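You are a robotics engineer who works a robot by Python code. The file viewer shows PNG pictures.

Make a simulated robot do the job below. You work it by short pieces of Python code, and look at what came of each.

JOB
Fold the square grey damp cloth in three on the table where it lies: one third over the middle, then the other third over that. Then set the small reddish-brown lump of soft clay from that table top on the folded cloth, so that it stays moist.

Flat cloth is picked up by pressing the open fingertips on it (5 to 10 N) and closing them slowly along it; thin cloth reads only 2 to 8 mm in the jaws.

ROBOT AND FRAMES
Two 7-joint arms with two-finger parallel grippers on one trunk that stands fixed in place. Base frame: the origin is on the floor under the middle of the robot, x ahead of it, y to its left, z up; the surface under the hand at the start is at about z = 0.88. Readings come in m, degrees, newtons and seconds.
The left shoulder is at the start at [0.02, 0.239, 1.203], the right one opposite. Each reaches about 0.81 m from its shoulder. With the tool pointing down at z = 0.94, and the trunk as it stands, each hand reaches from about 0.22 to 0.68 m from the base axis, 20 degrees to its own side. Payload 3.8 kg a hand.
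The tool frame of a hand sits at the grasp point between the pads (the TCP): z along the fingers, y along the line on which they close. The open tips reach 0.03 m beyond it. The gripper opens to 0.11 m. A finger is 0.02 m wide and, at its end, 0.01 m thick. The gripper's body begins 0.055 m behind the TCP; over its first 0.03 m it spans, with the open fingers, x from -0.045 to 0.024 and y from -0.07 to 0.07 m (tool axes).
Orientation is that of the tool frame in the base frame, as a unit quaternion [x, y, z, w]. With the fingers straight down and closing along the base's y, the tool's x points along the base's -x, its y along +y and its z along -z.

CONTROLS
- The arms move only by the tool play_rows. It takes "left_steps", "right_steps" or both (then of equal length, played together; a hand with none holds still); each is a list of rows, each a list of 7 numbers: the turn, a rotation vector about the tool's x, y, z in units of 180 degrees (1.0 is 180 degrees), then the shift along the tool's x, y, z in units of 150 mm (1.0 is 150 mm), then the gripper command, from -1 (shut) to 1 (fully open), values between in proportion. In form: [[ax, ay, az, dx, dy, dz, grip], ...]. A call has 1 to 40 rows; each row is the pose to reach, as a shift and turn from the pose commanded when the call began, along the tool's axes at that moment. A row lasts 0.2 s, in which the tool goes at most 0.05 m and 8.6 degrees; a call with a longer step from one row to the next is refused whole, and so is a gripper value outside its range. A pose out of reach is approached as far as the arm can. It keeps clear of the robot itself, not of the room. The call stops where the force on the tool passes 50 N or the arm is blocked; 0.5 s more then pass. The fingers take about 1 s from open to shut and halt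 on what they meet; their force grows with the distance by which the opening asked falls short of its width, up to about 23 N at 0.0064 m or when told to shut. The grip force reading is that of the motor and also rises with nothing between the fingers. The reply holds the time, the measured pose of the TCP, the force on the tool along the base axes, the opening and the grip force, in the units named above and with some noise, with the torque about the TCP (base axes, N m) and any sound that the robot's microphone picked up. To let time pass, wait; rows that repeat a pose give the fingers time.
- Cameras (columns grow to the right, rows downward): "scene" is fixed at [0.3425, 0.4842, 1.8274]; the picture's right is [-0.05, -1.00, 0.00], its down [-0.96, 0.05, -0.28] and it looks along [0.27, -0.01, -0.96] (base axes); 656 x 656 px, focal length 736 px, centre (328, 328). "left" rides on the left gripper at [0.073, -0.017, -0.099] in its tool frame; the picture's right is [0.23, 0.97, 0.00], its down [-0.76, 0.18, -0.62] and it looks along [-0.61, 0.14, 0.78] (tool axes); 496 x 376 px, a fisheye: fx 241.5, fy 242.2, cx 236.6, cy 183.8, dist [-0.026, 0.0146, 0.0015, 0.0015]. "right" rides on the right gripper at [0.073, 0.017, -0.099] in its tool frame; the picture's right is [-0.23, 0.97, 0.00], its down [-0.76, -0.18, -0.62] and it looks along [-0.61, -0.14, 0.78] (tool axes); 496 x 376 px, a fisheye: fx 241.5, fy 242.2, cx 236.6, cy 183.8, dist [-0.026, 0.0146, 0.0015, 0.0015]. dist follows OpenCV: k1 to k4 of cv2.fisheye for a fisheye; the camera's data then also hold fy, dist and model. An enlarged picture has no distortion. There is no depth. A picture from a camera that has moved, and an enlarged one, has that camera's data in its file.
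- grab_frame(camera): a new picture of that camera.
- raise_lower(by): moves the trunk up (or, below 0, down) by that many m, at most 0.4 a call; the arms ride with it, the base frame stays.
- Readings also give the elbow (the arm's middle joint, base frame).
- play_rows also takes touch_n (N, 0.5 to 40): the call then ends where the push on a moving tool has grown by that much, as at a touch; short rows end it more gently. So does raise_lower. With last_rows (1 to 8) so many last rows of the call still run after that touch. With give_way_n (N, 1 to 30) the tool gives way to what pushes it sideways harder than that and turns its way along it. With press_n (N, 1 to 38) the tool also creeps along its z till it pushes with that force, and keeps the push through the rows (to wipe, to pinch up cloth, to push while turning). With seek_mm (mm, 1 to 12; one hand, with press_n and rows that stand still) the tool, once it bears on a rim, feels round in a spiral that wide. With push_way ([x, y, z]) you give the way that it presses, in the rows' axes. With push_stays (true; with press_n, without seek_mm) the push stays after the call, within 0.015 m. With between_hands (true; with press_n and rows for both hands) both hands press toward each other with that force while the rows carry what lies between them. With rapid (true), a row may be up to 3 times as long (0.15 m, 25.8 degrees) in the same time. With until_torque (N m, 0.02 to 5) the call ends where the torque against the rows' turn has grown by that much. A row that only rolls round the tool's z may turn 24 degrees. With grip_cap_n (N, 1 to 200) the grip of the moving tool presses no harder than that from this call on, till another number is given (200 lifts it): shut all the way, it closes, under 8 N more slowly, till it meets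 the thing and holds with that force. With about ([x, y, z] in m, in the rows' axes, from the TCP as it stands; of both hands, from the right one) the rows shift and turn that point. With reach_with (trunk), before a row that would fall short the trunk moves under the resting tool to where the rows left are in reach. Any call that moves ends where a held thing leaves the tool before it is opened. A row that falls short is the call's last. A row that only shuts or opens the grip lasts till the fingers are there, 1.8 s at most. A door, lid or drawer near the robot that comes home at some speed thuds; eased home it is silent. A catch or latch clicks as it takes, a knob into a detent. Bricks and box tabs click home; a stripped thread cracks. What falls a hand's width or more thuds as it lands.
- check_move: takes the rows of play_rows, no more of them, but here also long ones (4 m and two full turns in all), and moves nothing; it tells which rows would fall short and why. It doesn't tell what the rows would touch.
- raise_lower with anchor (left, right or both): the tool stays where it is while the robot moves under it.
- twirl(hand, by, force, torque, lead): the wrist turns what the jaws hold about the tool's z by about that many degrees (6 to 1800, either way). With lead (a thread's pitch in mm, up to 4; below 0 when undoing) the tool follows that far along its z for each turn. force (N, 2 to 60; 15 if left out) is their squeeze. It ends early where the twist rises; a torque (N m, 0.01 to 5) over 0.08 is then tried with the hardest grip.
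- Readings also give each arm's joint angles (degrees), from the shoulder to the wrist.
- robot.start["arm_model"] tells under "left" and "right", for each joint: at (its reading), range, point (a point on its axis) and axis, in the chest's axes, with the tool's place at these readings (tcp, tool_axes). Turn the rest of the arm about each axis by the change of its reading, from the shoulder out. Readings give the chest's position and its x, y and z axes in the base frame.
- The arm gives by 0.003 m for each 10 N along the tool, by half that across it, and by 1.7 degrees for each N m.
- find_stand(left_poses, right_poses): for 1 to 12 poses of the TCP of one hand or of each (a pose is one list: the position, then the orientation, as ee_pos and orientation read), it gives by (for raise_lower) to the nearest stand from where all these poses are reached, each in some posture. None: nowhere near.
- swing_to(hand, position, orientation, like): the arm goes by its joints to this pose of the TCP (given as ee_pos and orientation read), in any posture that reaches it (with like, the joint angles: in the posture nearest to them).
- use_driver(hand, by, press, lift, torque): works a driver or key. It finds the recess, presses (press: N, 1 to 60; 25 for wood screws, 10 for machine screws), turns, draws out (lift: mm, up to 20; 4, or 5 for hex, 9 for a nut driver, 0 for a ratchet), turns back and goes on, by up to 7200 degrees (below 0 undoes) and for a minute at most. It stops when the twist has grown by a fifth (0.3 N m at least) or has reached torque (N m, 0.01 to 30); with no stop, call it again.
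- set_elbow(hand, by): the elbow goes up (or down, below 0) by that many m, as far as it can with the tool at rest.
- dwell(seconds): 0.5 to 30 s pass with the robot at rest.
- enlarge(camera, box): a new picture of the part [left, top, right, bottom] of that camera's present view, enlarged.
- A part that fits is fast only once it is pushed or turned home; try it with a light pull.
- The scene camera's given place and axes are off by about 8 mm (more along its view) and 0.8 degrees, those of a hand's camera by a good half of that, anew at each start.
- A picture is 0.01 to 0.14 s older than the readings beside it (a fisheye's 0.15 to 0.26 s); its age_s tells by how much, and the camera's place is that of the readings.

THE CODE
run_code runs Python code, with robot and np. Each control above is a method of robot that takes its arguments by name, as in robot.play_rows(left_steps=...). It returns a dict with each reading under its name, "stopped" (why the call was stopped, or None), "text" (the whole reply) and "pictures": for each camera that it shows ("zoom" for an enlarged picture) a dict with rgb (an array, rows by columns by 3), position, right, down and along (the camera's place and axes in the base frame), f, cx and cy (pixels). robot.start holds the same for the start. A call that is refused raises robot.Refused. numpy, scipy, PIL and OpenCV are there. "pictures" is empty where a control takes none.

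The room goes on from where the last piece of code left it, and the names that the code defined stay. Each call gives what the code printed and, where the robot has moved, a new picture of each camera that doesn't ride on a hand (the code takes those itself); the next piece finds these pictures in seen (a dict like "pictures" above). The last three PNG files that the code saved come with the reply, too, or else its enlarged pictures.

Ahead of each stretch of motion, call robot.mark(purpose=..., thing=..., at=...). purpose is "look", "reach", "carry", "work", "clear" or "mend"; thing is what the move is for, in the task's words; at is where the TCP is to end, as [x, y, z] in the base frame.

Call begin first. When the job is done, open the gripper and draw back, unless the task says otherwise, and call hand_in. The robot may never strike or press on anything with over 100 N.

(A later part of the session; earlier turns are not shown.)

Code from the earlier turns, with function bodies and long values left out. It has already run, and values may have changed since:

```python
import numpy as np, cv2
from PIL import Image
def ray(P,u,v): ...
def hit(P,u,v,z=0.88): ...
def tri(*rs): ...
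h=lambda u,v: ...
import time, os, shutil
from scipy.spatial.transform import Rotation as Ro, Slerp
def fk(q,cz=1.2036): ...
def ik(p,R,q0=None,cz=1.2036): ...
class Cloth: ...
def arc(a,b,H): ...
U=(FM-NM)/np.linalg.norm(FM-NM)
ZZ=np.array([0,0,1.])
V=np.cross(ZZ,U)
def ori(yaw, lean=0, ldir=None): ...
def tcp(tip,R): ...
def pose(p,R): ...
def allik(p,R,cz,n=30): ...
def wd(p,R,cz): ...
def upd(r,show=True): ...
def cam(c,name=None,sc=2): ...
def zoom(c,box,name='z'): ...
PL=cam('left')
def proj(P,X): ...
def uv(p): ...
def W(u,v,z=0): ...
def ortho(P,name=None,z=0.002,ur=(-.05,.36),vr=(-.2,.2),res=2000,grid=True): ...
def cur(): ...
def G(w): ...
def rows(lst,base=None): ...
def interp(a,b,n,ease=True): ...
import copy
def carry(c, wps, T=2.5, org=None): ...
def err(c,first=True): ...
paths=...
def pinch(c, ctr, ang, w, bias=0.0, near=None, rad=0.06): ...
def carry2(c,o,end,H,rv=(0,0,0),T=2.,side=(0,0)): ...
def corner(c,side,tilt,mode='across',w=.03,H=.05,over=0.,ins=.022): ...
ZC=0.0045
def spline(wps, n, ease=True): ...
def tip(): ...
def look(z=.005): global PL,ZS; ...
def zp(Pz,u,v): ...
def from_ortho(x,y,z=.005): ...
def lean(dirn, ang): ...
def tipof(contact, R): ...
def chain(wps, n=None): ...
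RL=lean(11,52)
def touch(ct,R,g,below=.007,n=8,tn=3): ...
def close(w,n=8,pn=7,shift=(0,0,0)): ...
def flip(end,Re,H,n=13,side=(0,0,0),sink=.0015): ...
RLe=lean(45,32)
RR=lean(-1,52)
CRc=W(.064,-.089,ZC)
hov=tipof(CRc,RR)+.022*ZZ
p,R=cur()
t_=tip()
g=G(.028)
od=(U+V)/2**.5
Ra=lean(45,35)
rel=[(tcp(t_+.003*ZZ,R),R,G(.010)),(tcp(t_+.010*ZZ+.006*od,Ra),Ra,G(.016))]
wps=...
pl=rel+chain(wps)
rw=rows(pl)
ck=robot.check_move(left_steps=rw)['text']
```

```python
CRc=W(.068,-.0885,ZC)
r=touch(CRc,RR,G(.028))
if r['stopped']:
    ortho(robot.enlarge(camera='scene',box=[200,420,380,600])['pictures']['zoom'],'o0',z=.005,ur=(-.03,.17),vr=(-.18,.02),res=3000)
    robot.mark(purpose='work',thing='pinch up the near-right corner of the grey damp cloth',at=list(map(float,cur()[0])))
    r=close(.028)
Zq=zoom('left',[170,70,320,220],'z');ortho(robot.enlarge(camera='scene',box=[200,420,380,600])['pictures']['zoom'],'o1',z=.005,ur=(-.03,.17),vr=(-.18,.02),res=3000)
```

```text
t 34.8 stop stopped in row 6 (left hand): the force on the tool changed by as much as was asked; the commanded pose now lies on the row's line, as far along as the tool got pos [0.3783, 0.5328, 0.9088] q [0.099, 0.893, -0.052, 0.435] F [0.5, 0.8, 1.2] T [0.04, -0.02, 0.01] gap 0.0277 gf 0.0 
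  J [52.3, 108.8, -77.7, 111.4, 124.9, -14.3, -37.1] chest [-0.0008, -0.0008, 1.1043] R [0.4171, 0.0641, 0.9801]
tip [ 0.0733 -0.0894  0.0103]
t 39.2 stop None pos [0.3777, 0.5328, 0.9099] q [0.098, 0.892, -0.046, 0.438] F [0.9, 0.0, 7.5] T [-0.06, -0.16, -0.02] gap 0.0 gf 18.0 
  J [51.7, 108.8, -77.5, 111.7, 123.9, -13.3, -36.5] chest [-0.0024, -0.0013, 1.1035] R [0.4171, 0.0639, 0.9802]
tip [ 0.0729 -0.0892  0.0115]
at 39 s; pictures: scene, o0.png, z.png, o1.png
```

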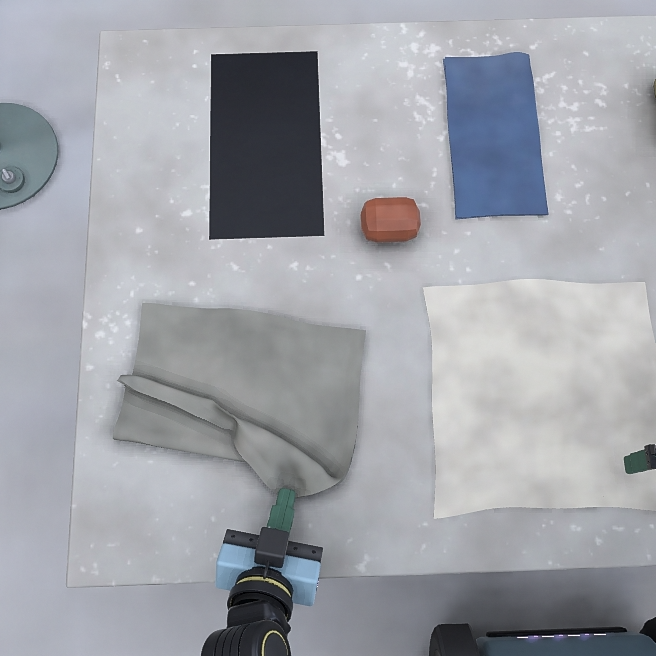

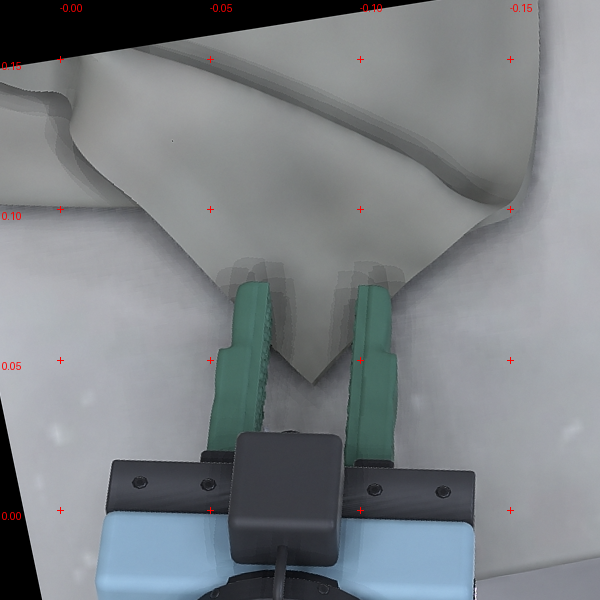

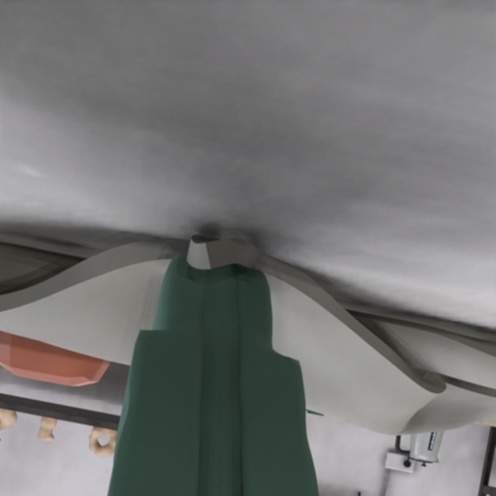

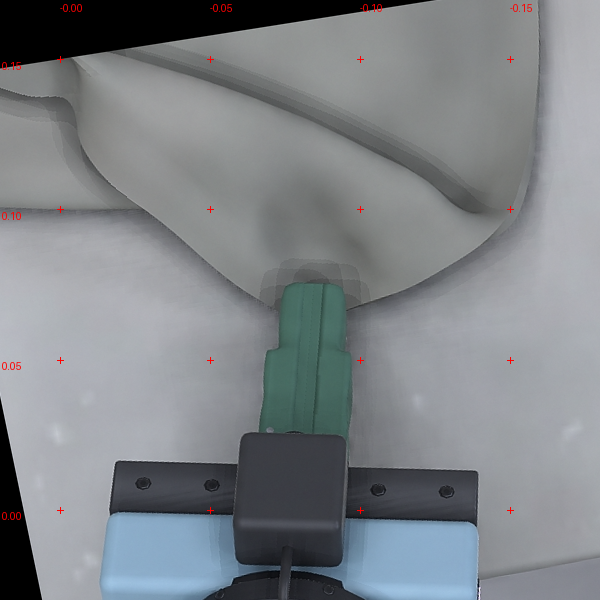

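```python
def enh(P,name,lo=70,hi=175):
    g=P['rgb'].astype(float).mean(2);Image.fromarray(np.clip((g-lo)/(hi-lo)*255,0,255).astype('uint8')).resize((984,984),Image.BICUBIC).save(name+'.png')
enh(robot.enlarge(camera='scene',box=[105,350,235,480])['pictures']['zoom'],'e1')
enh(robot.enlarge(camera='scene',box=[225,385,355,515])['pictures']['zoom'],'e2')
PL=cam('left')
```

```text
at 39 s; pictures: e1.png, e2.png, left.png
```

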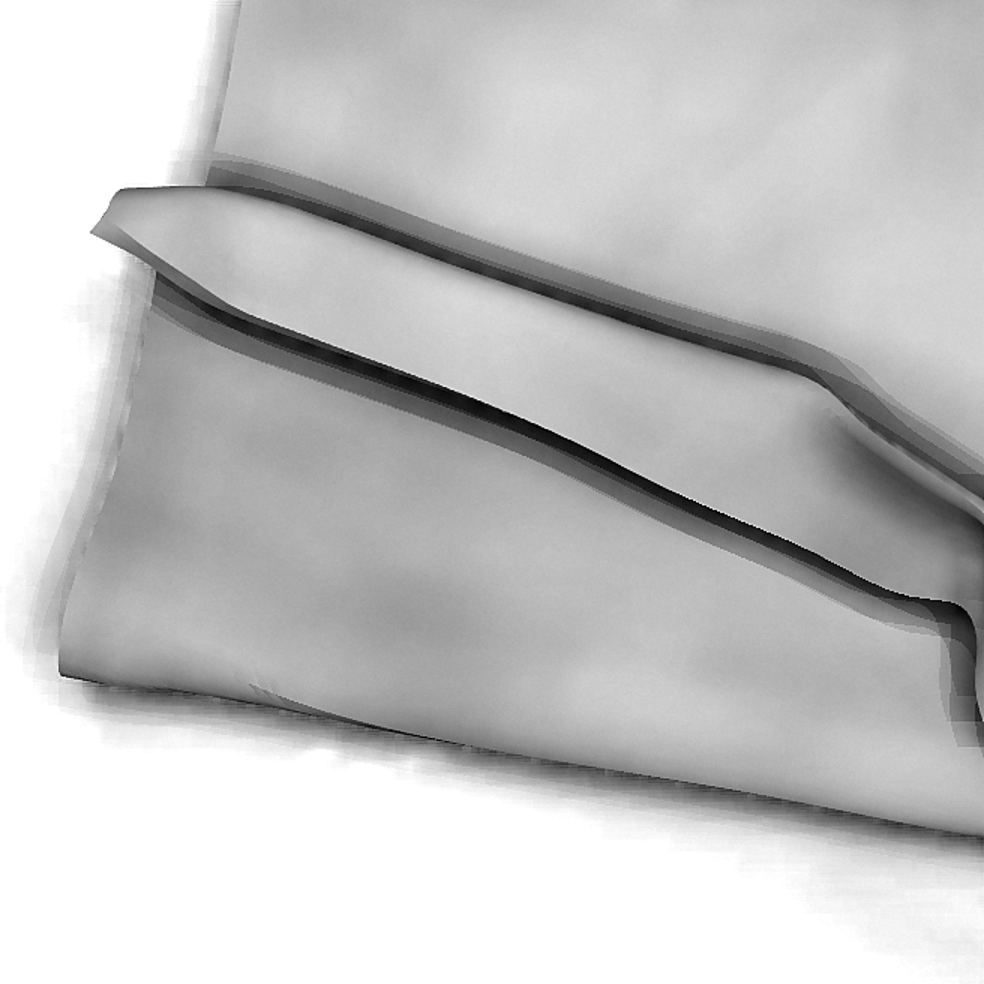

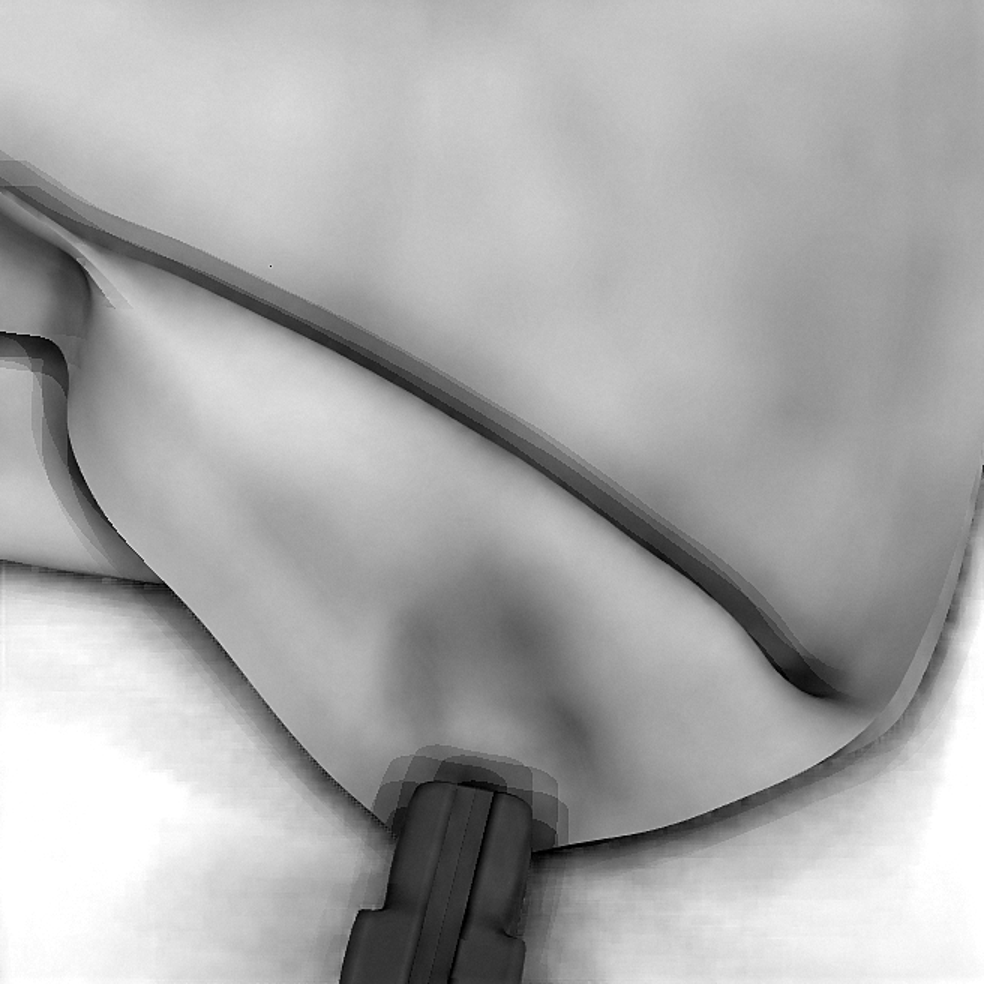

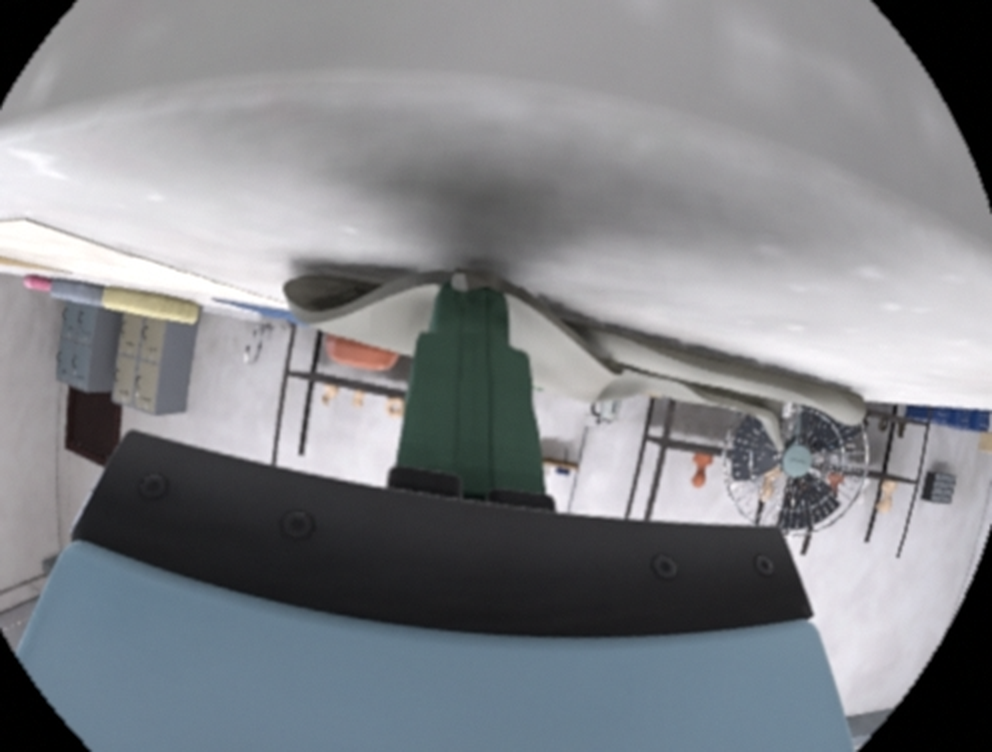

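```python
p,R=cur();CRc=W(.081,-.089,ZC);a=tcp(tipof(CRc,RR),RR)
robot.mark(purpose='mend',thing='near-right corner of the grey damp cloth, missed by the pinch',at=list(map(float,a)))
pl=[(p+.007*ZZ,R,-1),(p+.014*ZZ+.002*U,RR,G(.018)),(a+.018*ZZ-.005*U,RR,G(.038)),(a+.018*ZZ,RR,G(.054))]
r=upd(robot.play_rows(left_steps=rows(pl,(p-.002*ZZ,R))));print(uv(tip()))
Zq=zoom('left',[150,50,340,220],'z');ortho(robot.enlarge(camera='scene',box=[200,420,380,600])['pictures']['zoom'],'o1',z=.005,ur=(-.03,.17),vr=(-.18,.02),res=3000)
```

```text
t 40.4 stop None pos [0.392, 0.5323, 0.9247] q [0.097, 0.895, -0.05, 0.432] F [-0.2, -0.6, 0.1] T [-0.01, 0.0, 0.0] gap 0.0544 gf 0.2 
  J [47.5, 108.2, -70.3, 110.8, 119.9, -16.2, -29.7] chest [-0.0021, -0.0008, 1.1034] R [0.4173, 0.0643, 0.9802]
[ 0.08672385 -0.08701554  0.02605246]
at 40 s; pictures: scene, z.png, o1.png
```

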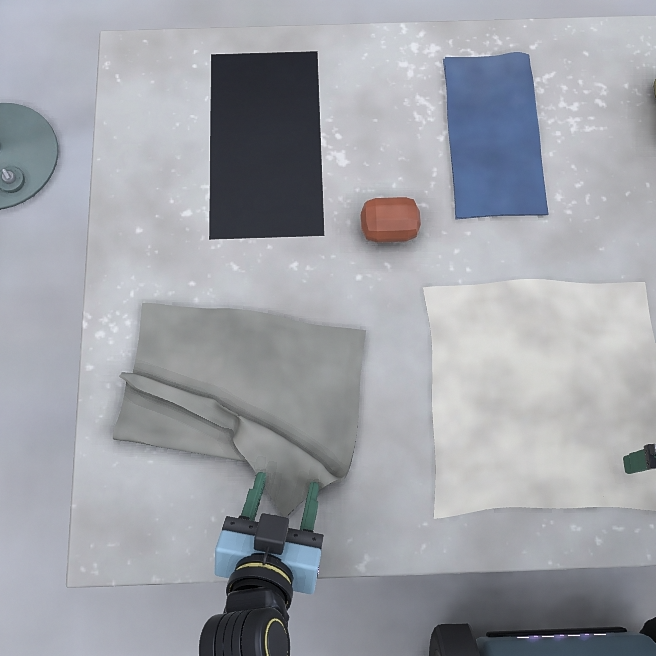

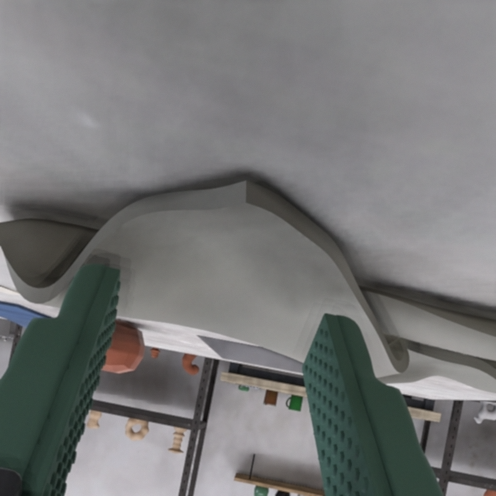

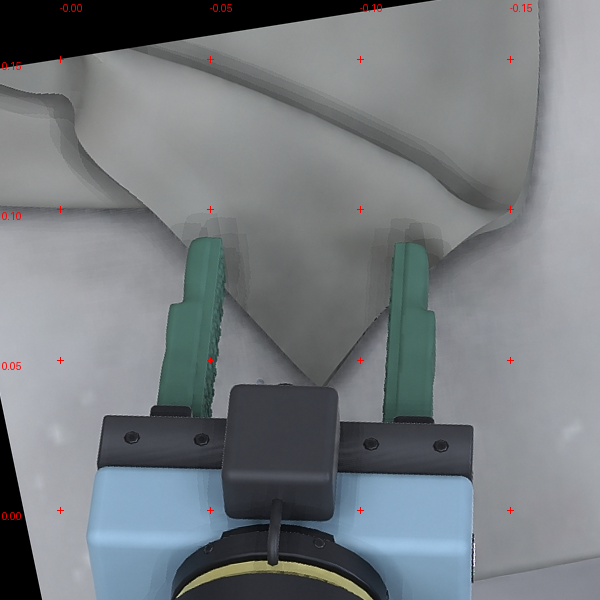

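```python
CRc=W(.081,-.090,ZC)
r=touch(CRc,RR,G(.054))
if r['stopped']:
    robot.mark(purpose='work',thing='pinch up the near-right corner of the grey damp cloth',at=list(map(float,cur()[0])))
    r=close(.054,n=11)
Zq=zoom('left',[170,70,320,220],'z');ortho(robot.enlarge(camera='scene',box=[200,420,380,600])['pictures']['zoom'],'o1',z=.005,ur=(-.03,.17),vr=(-.18,.02),res=3000)
```

```text
t 42.2 stop stopped in row 6 (left hand): the force on the tool changed by as much as was asked; the commanded pose now lies on the row's line, as far along as the tool got pos [0.3897, 0.5279, 0.9094] q [0.101, 0.893, -0.05, 0.436] F [0.7, -0.3, 2.5] T [-0.02, -0.04, -0.02] gap 0.0543 gf 0.1 
  J [49.2, 107.1, -74.2, 110.8, 121.3, -13.8, -33.0] chest [-0.0021, -0.0009, 1.1034] R [0.4173, 0.0642, 0.9801]
tip [ 0.0855 -0.0919  0.011 ]
t 50.5 stop None pos [0.3891, 0.5269, 0.9086] q [0.102, 0.891, -0.05, 0.439] F [-1.1, 0.5, 8.4] T [-0.02, -0.11, -0.04] gap 0.0063 gf 9.1 
  J [49.3, 106.9, -74.5, 110.8, 120.9, -13.4, -33.0] chest [-0.0026, -0.0013, 1.1035] R [0.4169, 0.0639, 0.9803]
tip [ 0.0853 -0.093   0.0103]
at 51 s; pictures: scene, z.png, o1.png
```

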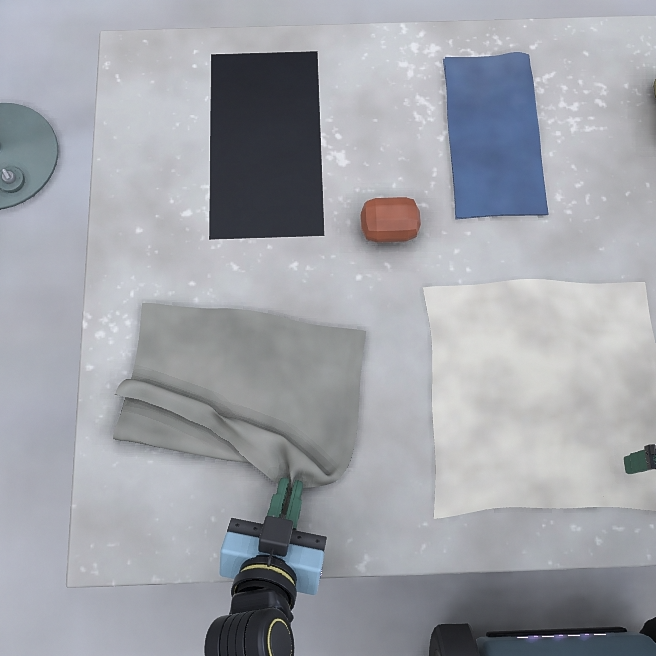

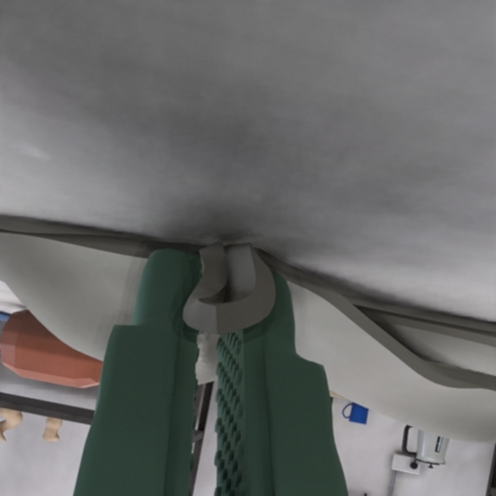

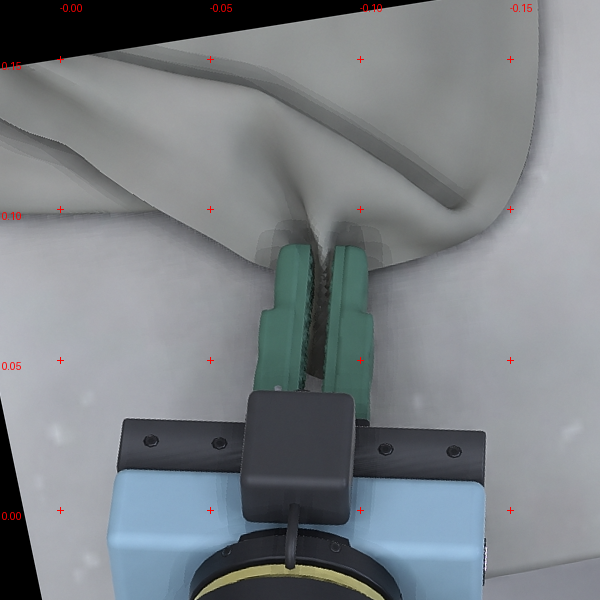

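```python
Bm=np.c_[U,V,ZZ]
def relrv(Ra,Rb): return np.degrees(Ro.from_matrix(Bm.T@Rb@Ra.T@Bm).as_rotvec())
def diag(c,k,k2):
    d=c.x[k2,:2]-c.x[k,:2];return d/np.linalg.norm(d)
def replay(key):
    c=C2(25,*key);c.pinch0();carry(c,paths['low']);c.run(T=.6)
    d=diag(c,24,24+72);o=pinch(c,c.x[24,:2]+.02*d,np.degrees(np.arctan2(d[1],d[0]))+90,.028,0,24)
    carry2(c,o,[.174,.127,.012],.05,relrv(RL,RLe));c.run(T=.6);c1=copy.deepcopy(c)
    d=diag(c,0,78);o=pinch(c,c.x[0,:2]+.036*d,np.degrees(np.arctan2(d[1],d[0]))+90,.054,0,0,.07)
    return c1,c,o
t0=time.time();ST2={}
sheet=Image.new('RGB',(1800,900),'white')
for a_,key in enumerate([(.010,1.),(.012,1.),(.014,1.)]):
    c1,c2_,o=replay(key);ST2[key]=(c2_,o);sheet.paste(c1.img(txt=str(key)),(0,300*a_));sheet.paste(c2_.img(),(300,300*a_))
    for b_,(end,H,Re) in enumerate([((.16,-.115,.012),.04,lean(-40,-48)),((.172,-.12,.012),.04,lean(-40,-48)),((.165,-.12,.03),.05,lean(-40,-48)),((.165,-.12,.012),.04,lean(-20,-38))]):
        c=copy.deepcopy(c2_);carry2(c,o,end,H,relrv(RR,Re));c.run(T=.8);sheet.paste(c.img(txt=f'{end} {H} {np.round(err(c))}'),(600+300*b_,300*a_))
sheet.save('sim.png');print(time.time()-t0)
ortho(robot.enlarge(camera='scene',box=[50,260,400,610])['pictures']['zoom'],'o1',z=.005)
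```

```text
26.28643226623535
at 51 s; pictures: sim.png, o1.png
```

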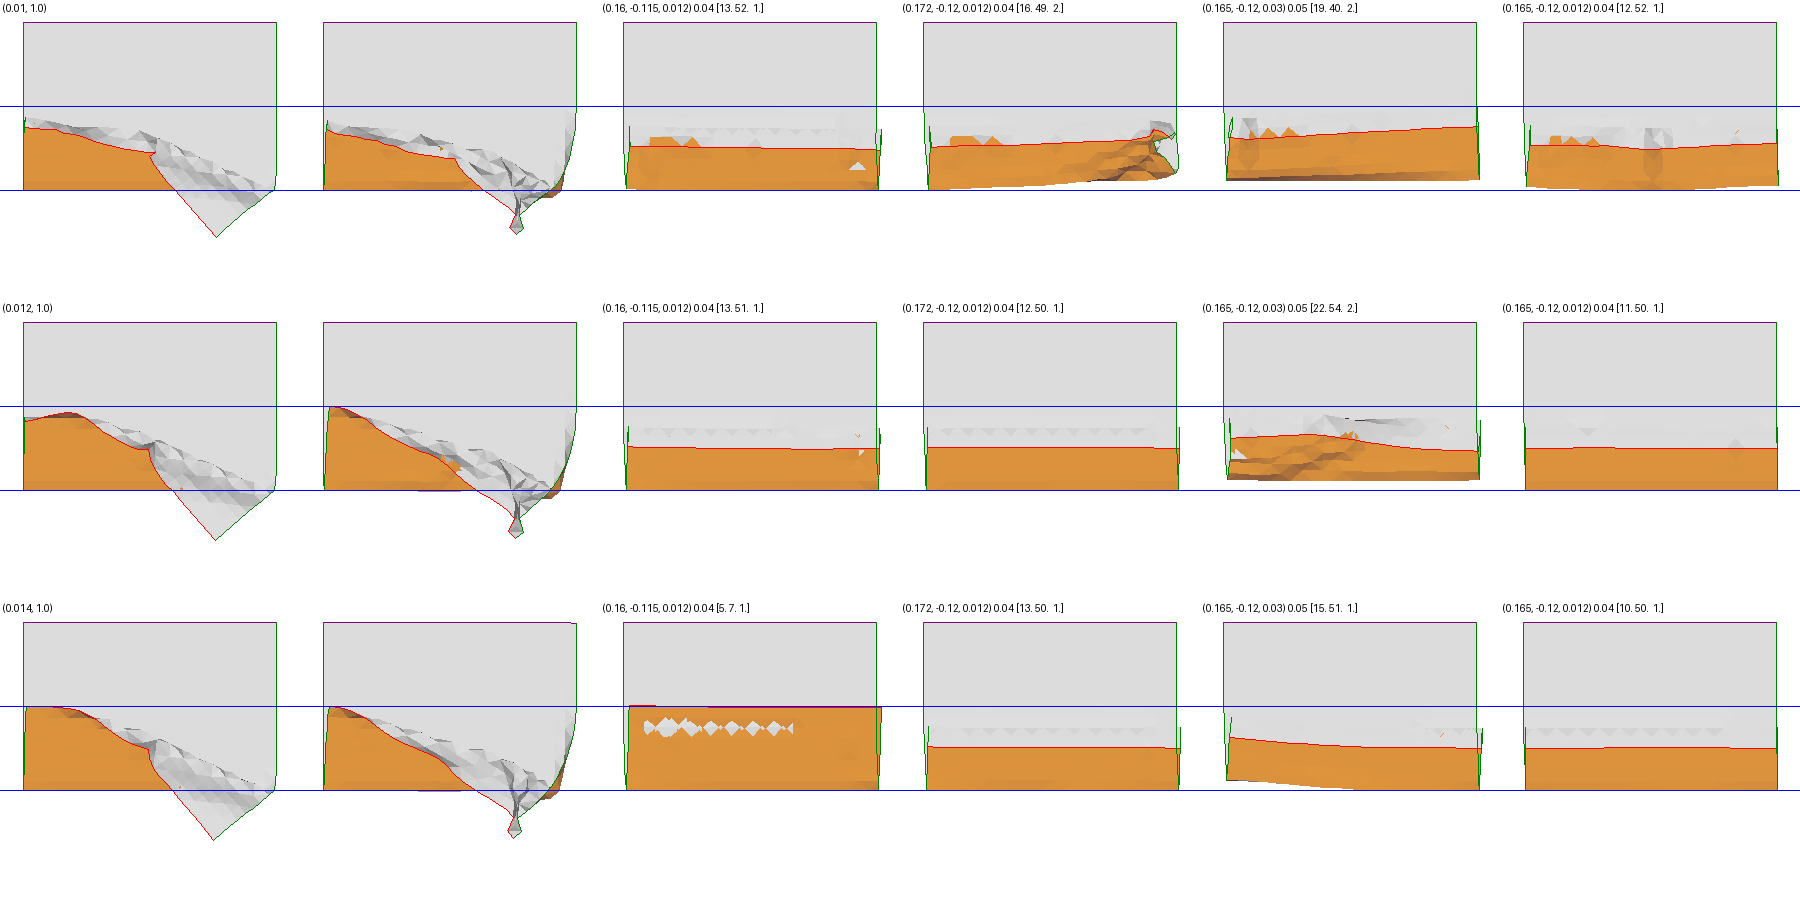

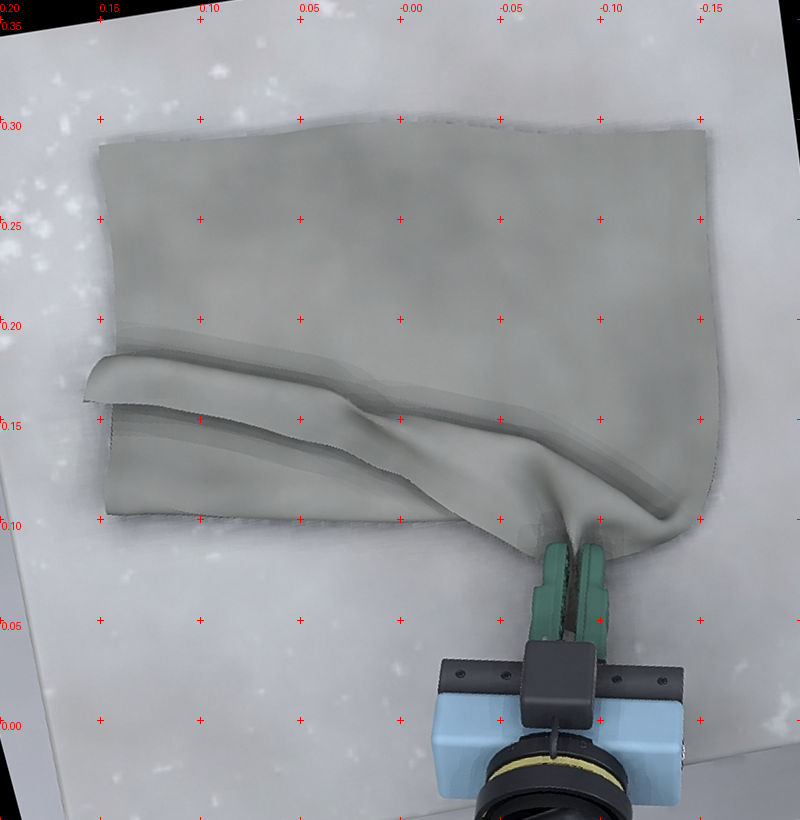

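```python
for Re in (lean(-40,-48),lean(-40,-43),lean(-40,-38)):
    pl,rw=flip(W(.165,-.120,ZC+.016),Re,.042,n=20)
    ck=robot.check_move(left_steps=rw)['text'];print(ck)
    if 'every row' in ck: break
if 'every row' in ck:
    RRe=Re
    robot.mark(purpose='work',thing='turn the near-right corner of the grey damp cloth over the middle',at=list(map(float,pl[-1][0])))
    r=upd(robot.play_rows(left_steps=rw));print(uv(tip()),r['left_elbow']);look()
```

```text
every row is in reach
t 55.0 stop None pos [0.499, 0.4619, 0.9189] q [0.398, 0.821, 0.176, -0.368] F [0.2, -0.5, 1.9] T [0.01, -0.02, 0.03] gap 0.0047 gf 23.3 
  J [93.3, 34.8, -111.9, 52.2, 75.6, -115.1, -39.6] chest [-0.0023, -0.0008, 1.104] R [0.4171, 0.0643, 0.9802]
[ 0.16504047 -0.11962855  0.01889554] [0.3038, 0.4011, 1.1113]
at 55 s; pictures: scene, left.png, o1.png
```

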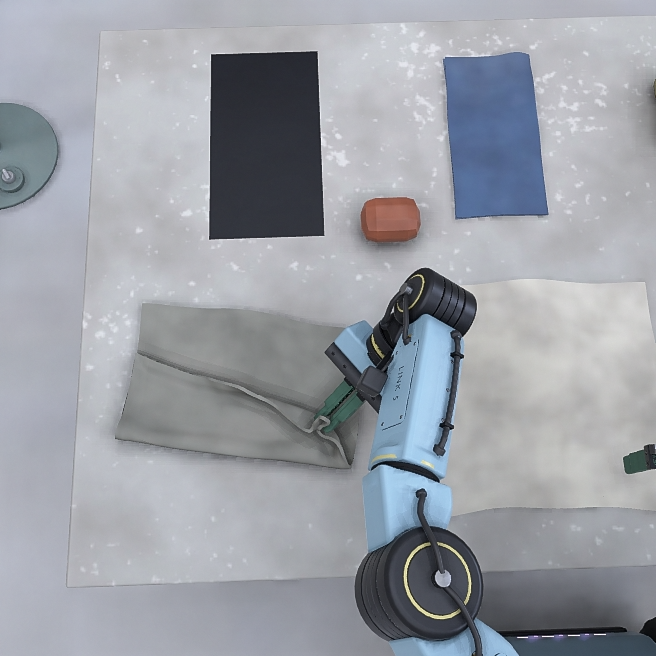

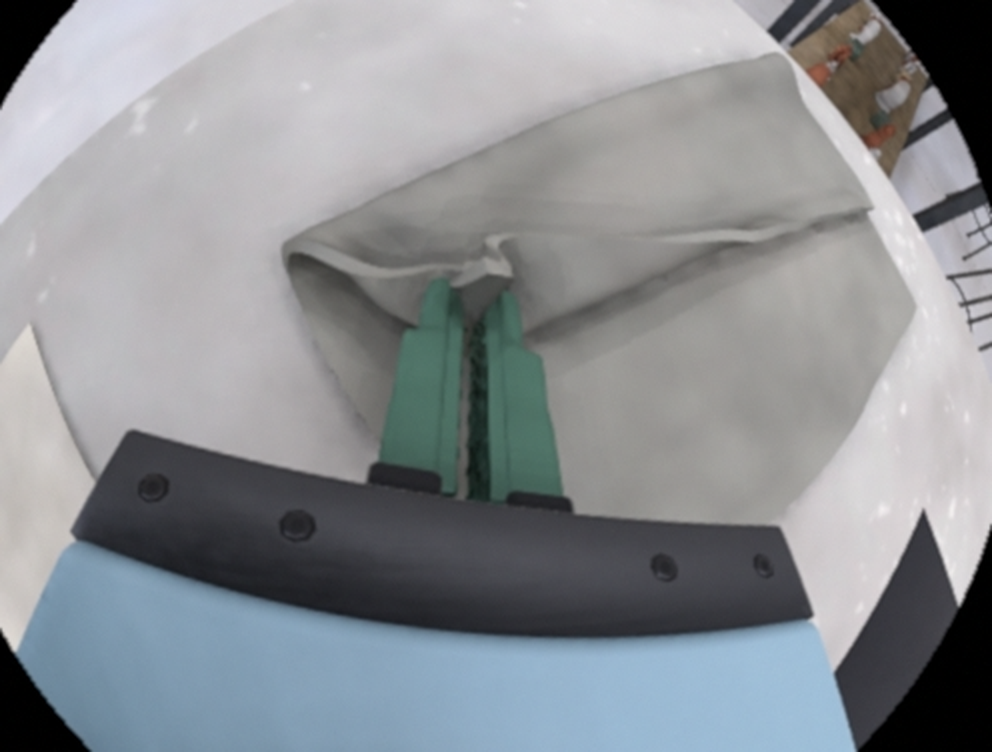

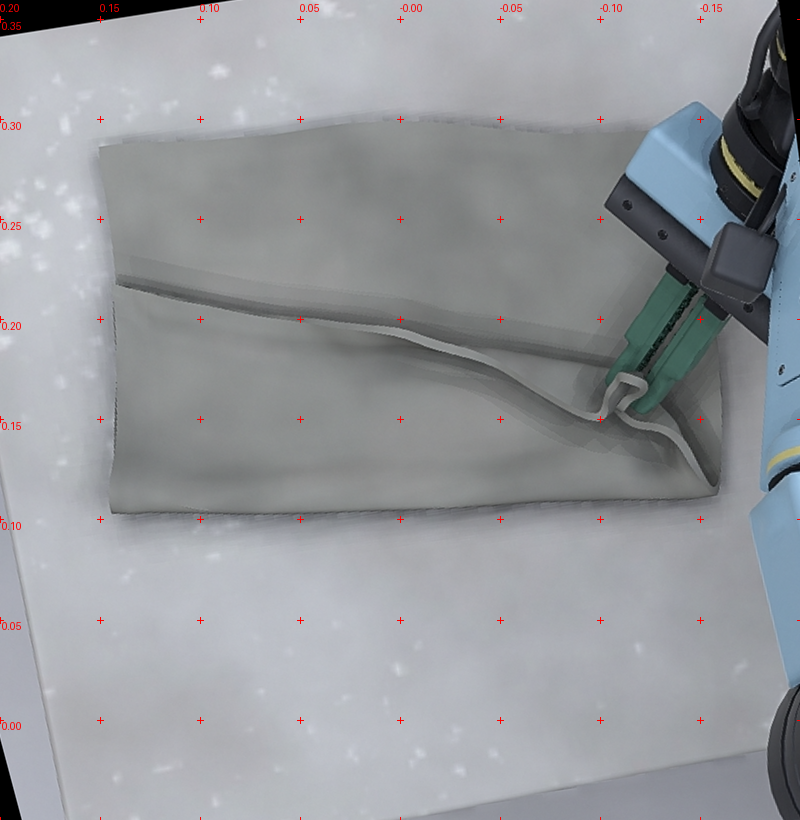

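```python
p,R=cur();t_=tip();zt=R[:,2];RD=lean(0,16)
rel=[(p+.002*ZZ,R,G(.018)),(p-.008*zt+.004*ZZ,R,G(.034))]
wps=[(t_-.008*zt+.004*ZZ,R,G(.034)),(t_-.04*zt+.018*ZZ,lean(-38,-42),G(.05)),(W(.205,-.08,.085),lean(-20,-14),G(.09)),(W(.195,-.004,.055),RD,1)]
pl=rel+chain(wps);rw=rows(pl);ck=robot.check_move(left_steps=rw)['text'];print(len(rw),ck)
if 'every row' in ck:
    robot.mark(purpose='clear',thing='near-right corner of the grey damp cloth',at=list(map(float,pl[-1][0])))
    r=upd(robot.play_rows(left_steps=rw));print(uv(tip()),r['left_elbow']);look(.007)
```

```text
14 every row is in reach
t 58.4 stop None pos [0.5305, 0.5896, 0.9641] q [0.099, 0.986, -0.014, 0.135] F [0.2, -1.2, -0.5] T [0.0, 0.02, -0.03] gap 0.1085 gf 0.1 
  J [99.0, 62.0, -96.7, 50.2, 98.7, -79.4, -23.7] chest [0.0006, 0.0004, 1.1016] R [0.4175, 0.064, 0.9803]
[ 0.19541298 -0.00251679  0.0552048 ] [0.1955, 0.5096, 1.1289]
at 58 s; pictures: scene, left.png, o1.png
```

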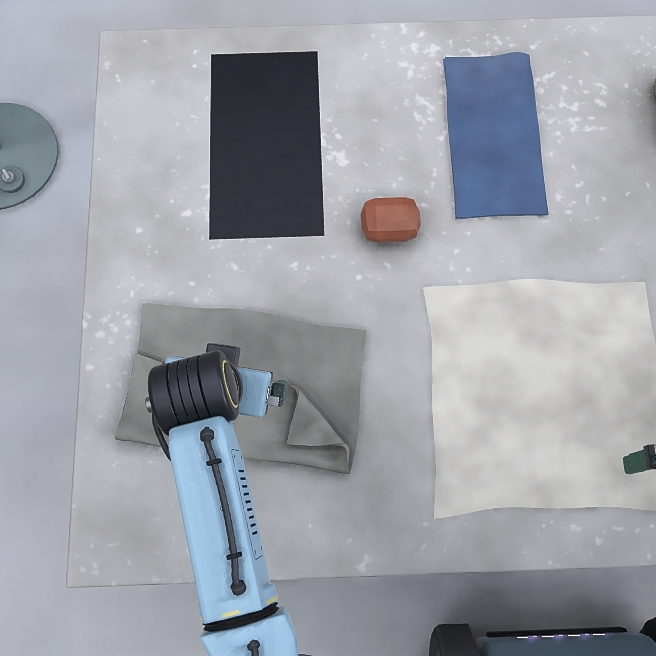

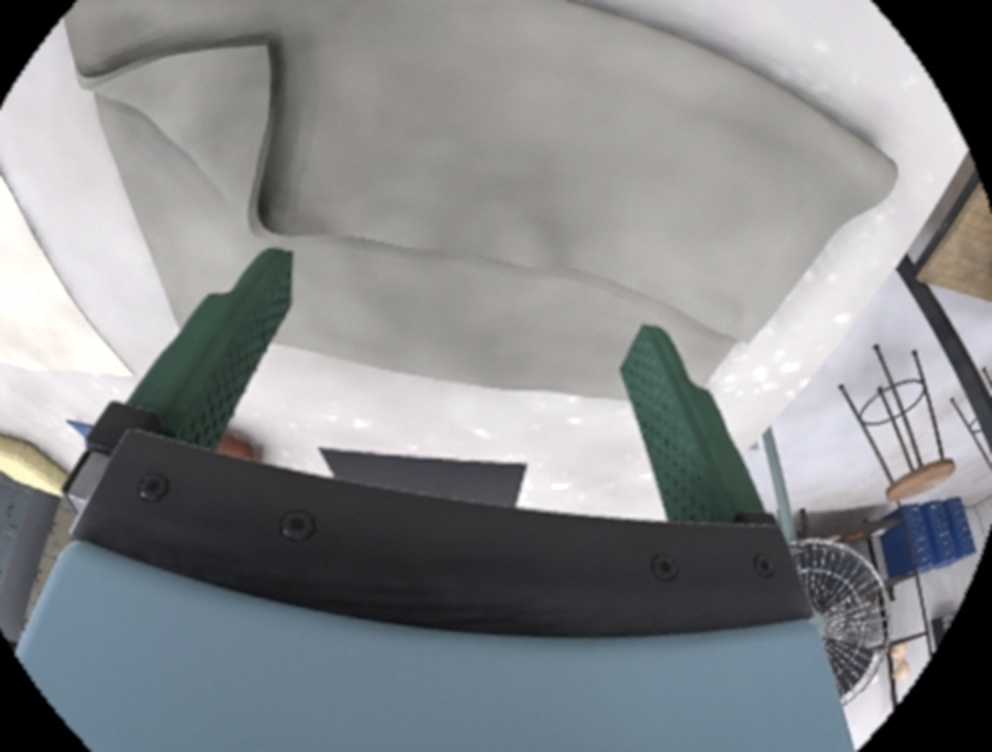

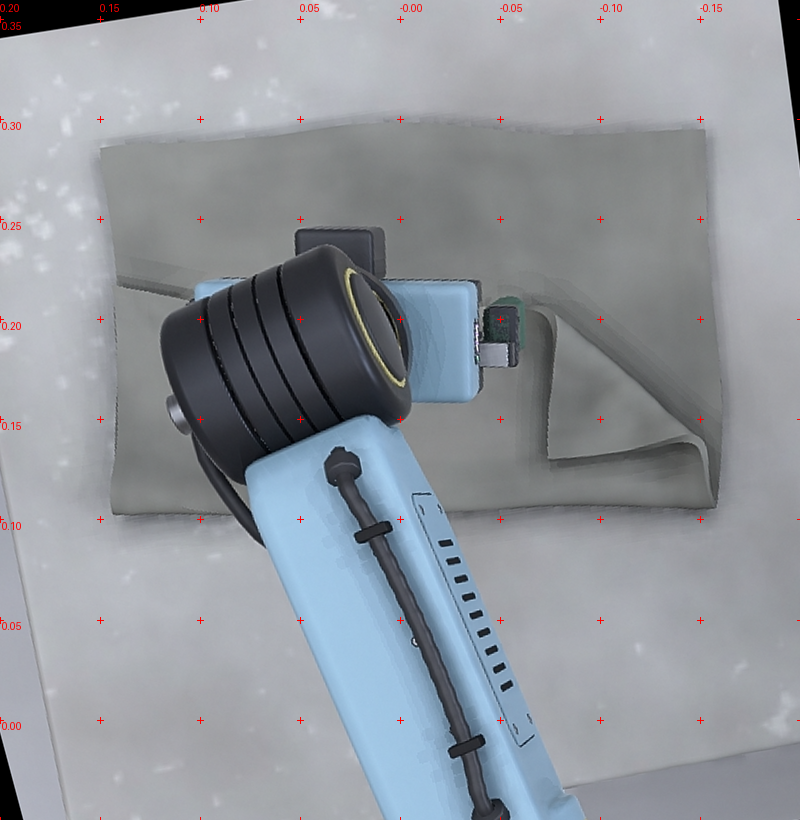

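```python
def st(x,y,z=.007): return ray(ZS,*proj(ZS,from_ortho(x,y,z)))
def hc(u,v,P=None): return ray(PL if P is None else P,*h(u+4,v-10))
for n,a,b in [('ear tip',(548,459),(268,46)),('L corner',(117,286),(748,342)),('ear crease R',(706,442),(82,80)),('fold L',(112,514),(895,172))]:
    p_,e=tri(st(*a),hc(*b));print(n,uv(p_).round(4),e)
for p in [(290,236),(360,240),(450,257),(560,268),(640,290),(700,322),(748,342)]: print('edge',uv(hit(PL,*h(p[0]+4,p[1]-10),z=.8875)).round(3))
for p in [(270,345),(400,375),(500,391),(630,400)]: print('far',uv(hit(PL,*h(p[0]+4,p[1]-10),z=.8845)).round(3))
for p in [(580,2),(700,42),(800,100)]: print('fold',uv(hit(PL,*h(p[0]+4,p[1]-10),z=.887)).round(3))
Zq=zoom('left',[20,0,200,150],'z')
```

```text
ear tip [ 0.1297 -0.0749  0.0296] [0.0019, 0.0019]
L corner [0.2151 0.1396 0.0145] [0.0005, 0.0005]
ear crease R [ 0.1403 -0.1518  0.0245] [0.0036, 0.0036]
fold L [0.1035 0.1411 0.0165] [0.0013, 0.0013]
edge [ 0.22  -0.075  0.007]
edge [ 0.216 -0.045  0.007]
edge [ 0.216 -0.008  0.007]
edge [0.209 0.037 0.007]
edge [0.209 0.074 0.007]
edge [0.217 0.113 0.007]
edge [0.221 0.148 0.007]
far [ 0.302 -0.093  0.004]
far [ 0.307 -0.019  0.004]
far [0.305 0.038 0.004]
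far [0.291 0.113 0.004]
fold [0.106 0.008 0.007]
fold [0.104 0.047 0.007]
fold [0.104 0.091 0.007]
at 58 s; pictures: z.png
```

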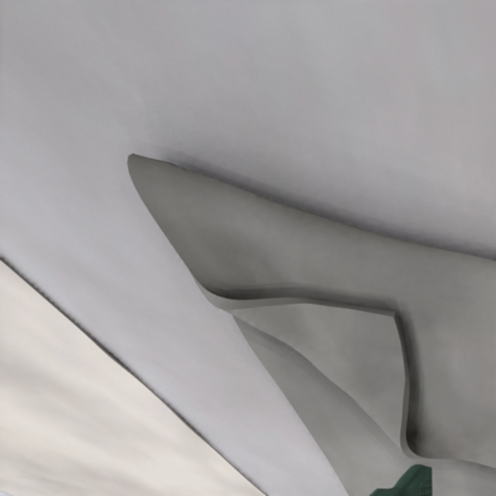

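```python
ct=W(.188,.022,ZC+.004);a=tcp(tipof(ct,RD),RD);p,R=cur()
robot.mark(purpose='mend',thing='slide the near third of the grey damp cloth back to a true third',at=list(map(float,a-.02*U)))
r=upd(robot.play_rows(left_steps=rows(interp((p,R,1),(a+.011*ZZ,RD,1),3))))
r=upd(robot.play_rows(left_steps=rows(interp((a+.011*ZZ,RD,1),(a-.006*ZZ,RD,1),6,False),(a+.011*ZZ,RD)),touch_n=2));print(uv(tip()))
if r['stopped'] and uv(tip())[2]<.014:
    p,R=cur();d=R.T@(-.020*U)/.15
    rw=[[0,0,0]+list(map(float,d*k/6))+[1] for k in range(1,7)]
    r=upd(robot.play_rows(left_steps=rw,press_n=1.5,push_way=list(map(float,R.T@-ZZ))));print(uv(tip()))
look(.007)
```

```text
t 59.5 stop None pos [0.5358, 0.6135, 0.9274] q [0.098, 0.985, -0.013, 0.139] F [-0.1, -0.1, -0.4] T [-0.03, -0.03, -0.02] gap 0.1085 gf 0.1 
  J [93.2, 59.2, -95.1, 40.6, 101.1, -75.9, -31.1] chest [0.0005, 0.0007, 1.1017] R [0.4174, 0.0643, 0.98]
t 61.2 stop stopped in row 6 (left hand): the force on the tool changed by as much as was asked; the commanded pose now lies on the row's line, as far along as the tool got pos [0.5369, 0.6137, 0.9183] q [0.098, 0.985, -0.013, 0.139] F [-0.4, 0.1, 2.1] T [0.01, -0.01, 0.01] gap 0.1083 gf 0.0 
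  J [91.8, 58.6, -94.6, 39.6, 101.3, -74.9, -31.7] chest [0.0003, 0.0006, 1.1017] R [0.4172, 0.0642, 0.9801]
[0.1970573 0.0224694 0.0094702]
t 62.8 stop None pos [0.5175, 0.6182, 0.9174] q [0.098, 0.985, -0.013, 0.14] F [0.1, 0.7, 1.5] T [-0.01, -0.03, 0.01] gap 0.1083 gf 0.0 
  J [92.1, 64.1, -94.4, 47.9, 100.0, -74.5, -28.8] chest [0.0003, 0.0006, 1.1017] R [0.4172, 0.0642, 0.9801]
[0.17720528 0.02297532 0.00858662]
at 63 s; pictures: scene, left.png, o1.png
```

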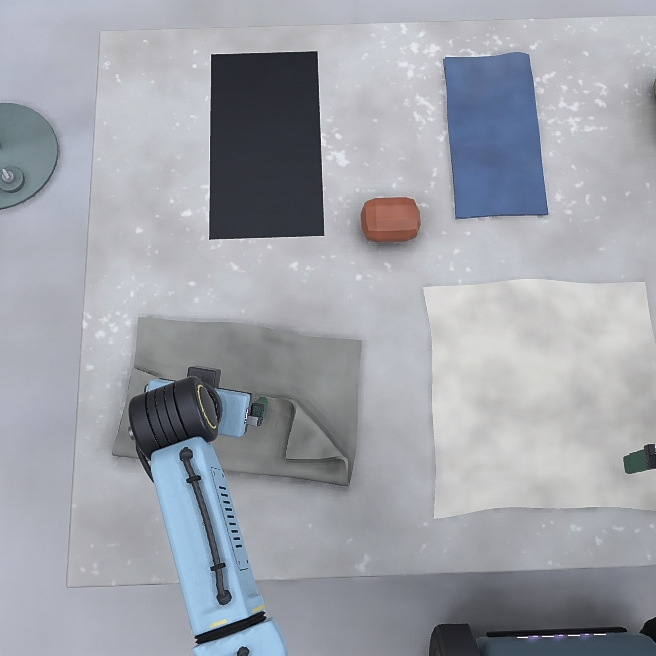

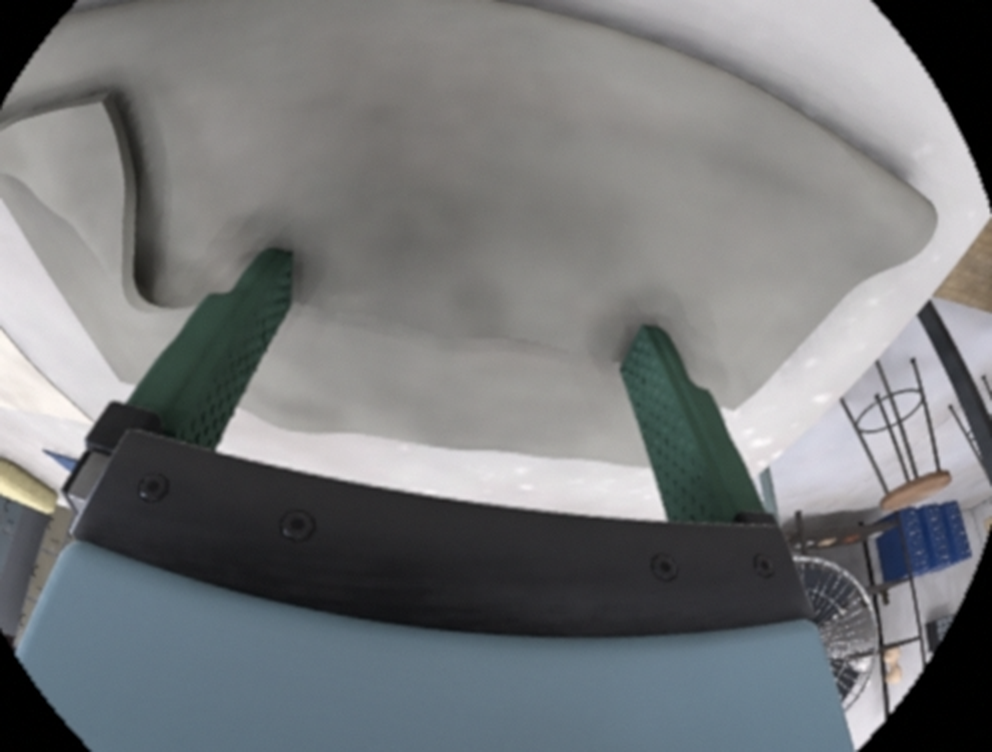

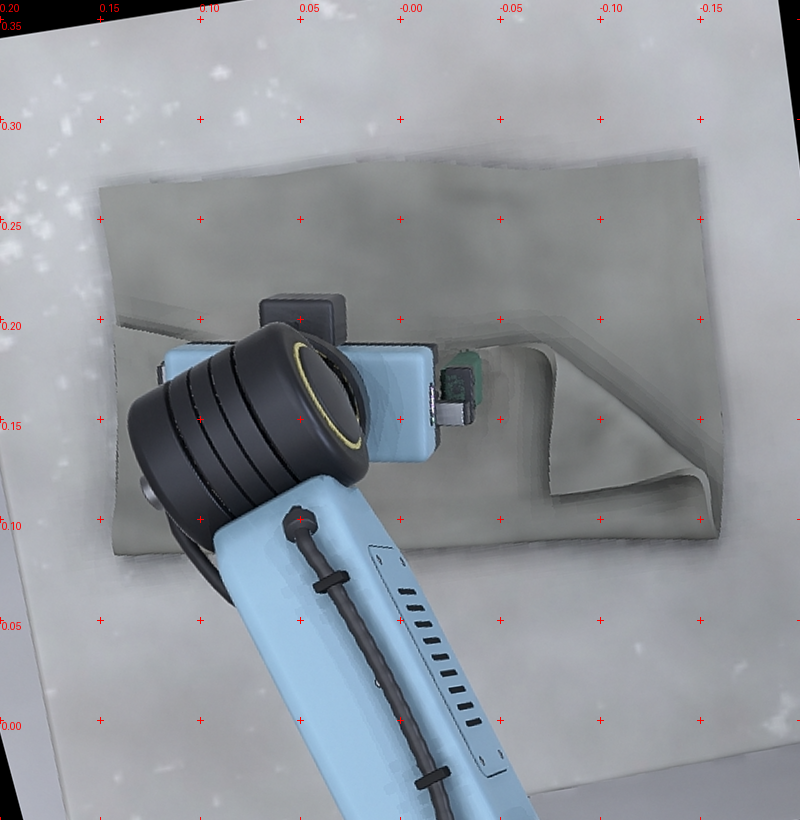

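```python
p_,e=tri(st(551,495),hc(106,97));print('ear tip',uv(p_).round(4),e)
p,R=cur();t_=tip();RS=lean(-45,15);g=G(.014)
et=uv(p_);dS=np.array([.70,-.71,0]);s0=et*[1,1,0]-.024*dS
wps=[(t_,R,1),(t_+.022*ZZ,R,.85),(W(.125,-.025,.055),lean(-30,15),G(.045)),(W(s0[0]-.002,s0[1]+.002,.036),RS,g),(W(s0[0]+.002,s0[1]-.002,.024),RS,g)]
pl=chain(wps,9)
sw=[(W(s0[0]+.002,s0[1]-.002,.024),RS,g)]+[(W(*(s0+d*dS)[:2],z),RS,g) for d,z in ((.04,.021),(.08,.016),(.125,.016),(.15,.022),(.155,.05))]
pl2=chain(sw,11)
ck=robot.check_move(left_steps=rows(pl+pl2))['text'];print(ck,s0)
if 'every row' in ck:
    robot.mark(purpose='mend',thing='dog-ear at the near-right corner of the grey damp cloth',at=list(map(float,pl2[-1][0])))
    r=upd(robot.play_rows(left_steps=rows(pl+pl2)));print(uv(tip()));look(.007)
```

```text
ear tip [ 0.1111 -0.0766  0.0237] [0.0001, 0.0001]
every row is in reach [ 0.09426712 -0.05958744  0.        ]
t 67.3 stop None pos [0.505, 0.4286, 0.9593] q [0.474, 0.871, -0.062, 0.115] F [0.7, 0.4, -1.0] T [0.03, 0.0, 0.01] gap 0.0144 gf 0.1 
  J [95.3, 64.7, -90.9, 79.5, 101.6, -82.9, -42.5] chest [0.0003, -0.0007, 1.105] R [0.4174, 0.0643, 0.9801]
[ 0.20027033 -0.17086818  0.05032374]
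at 67 s; pictures: scene, left.png, o1.png
```

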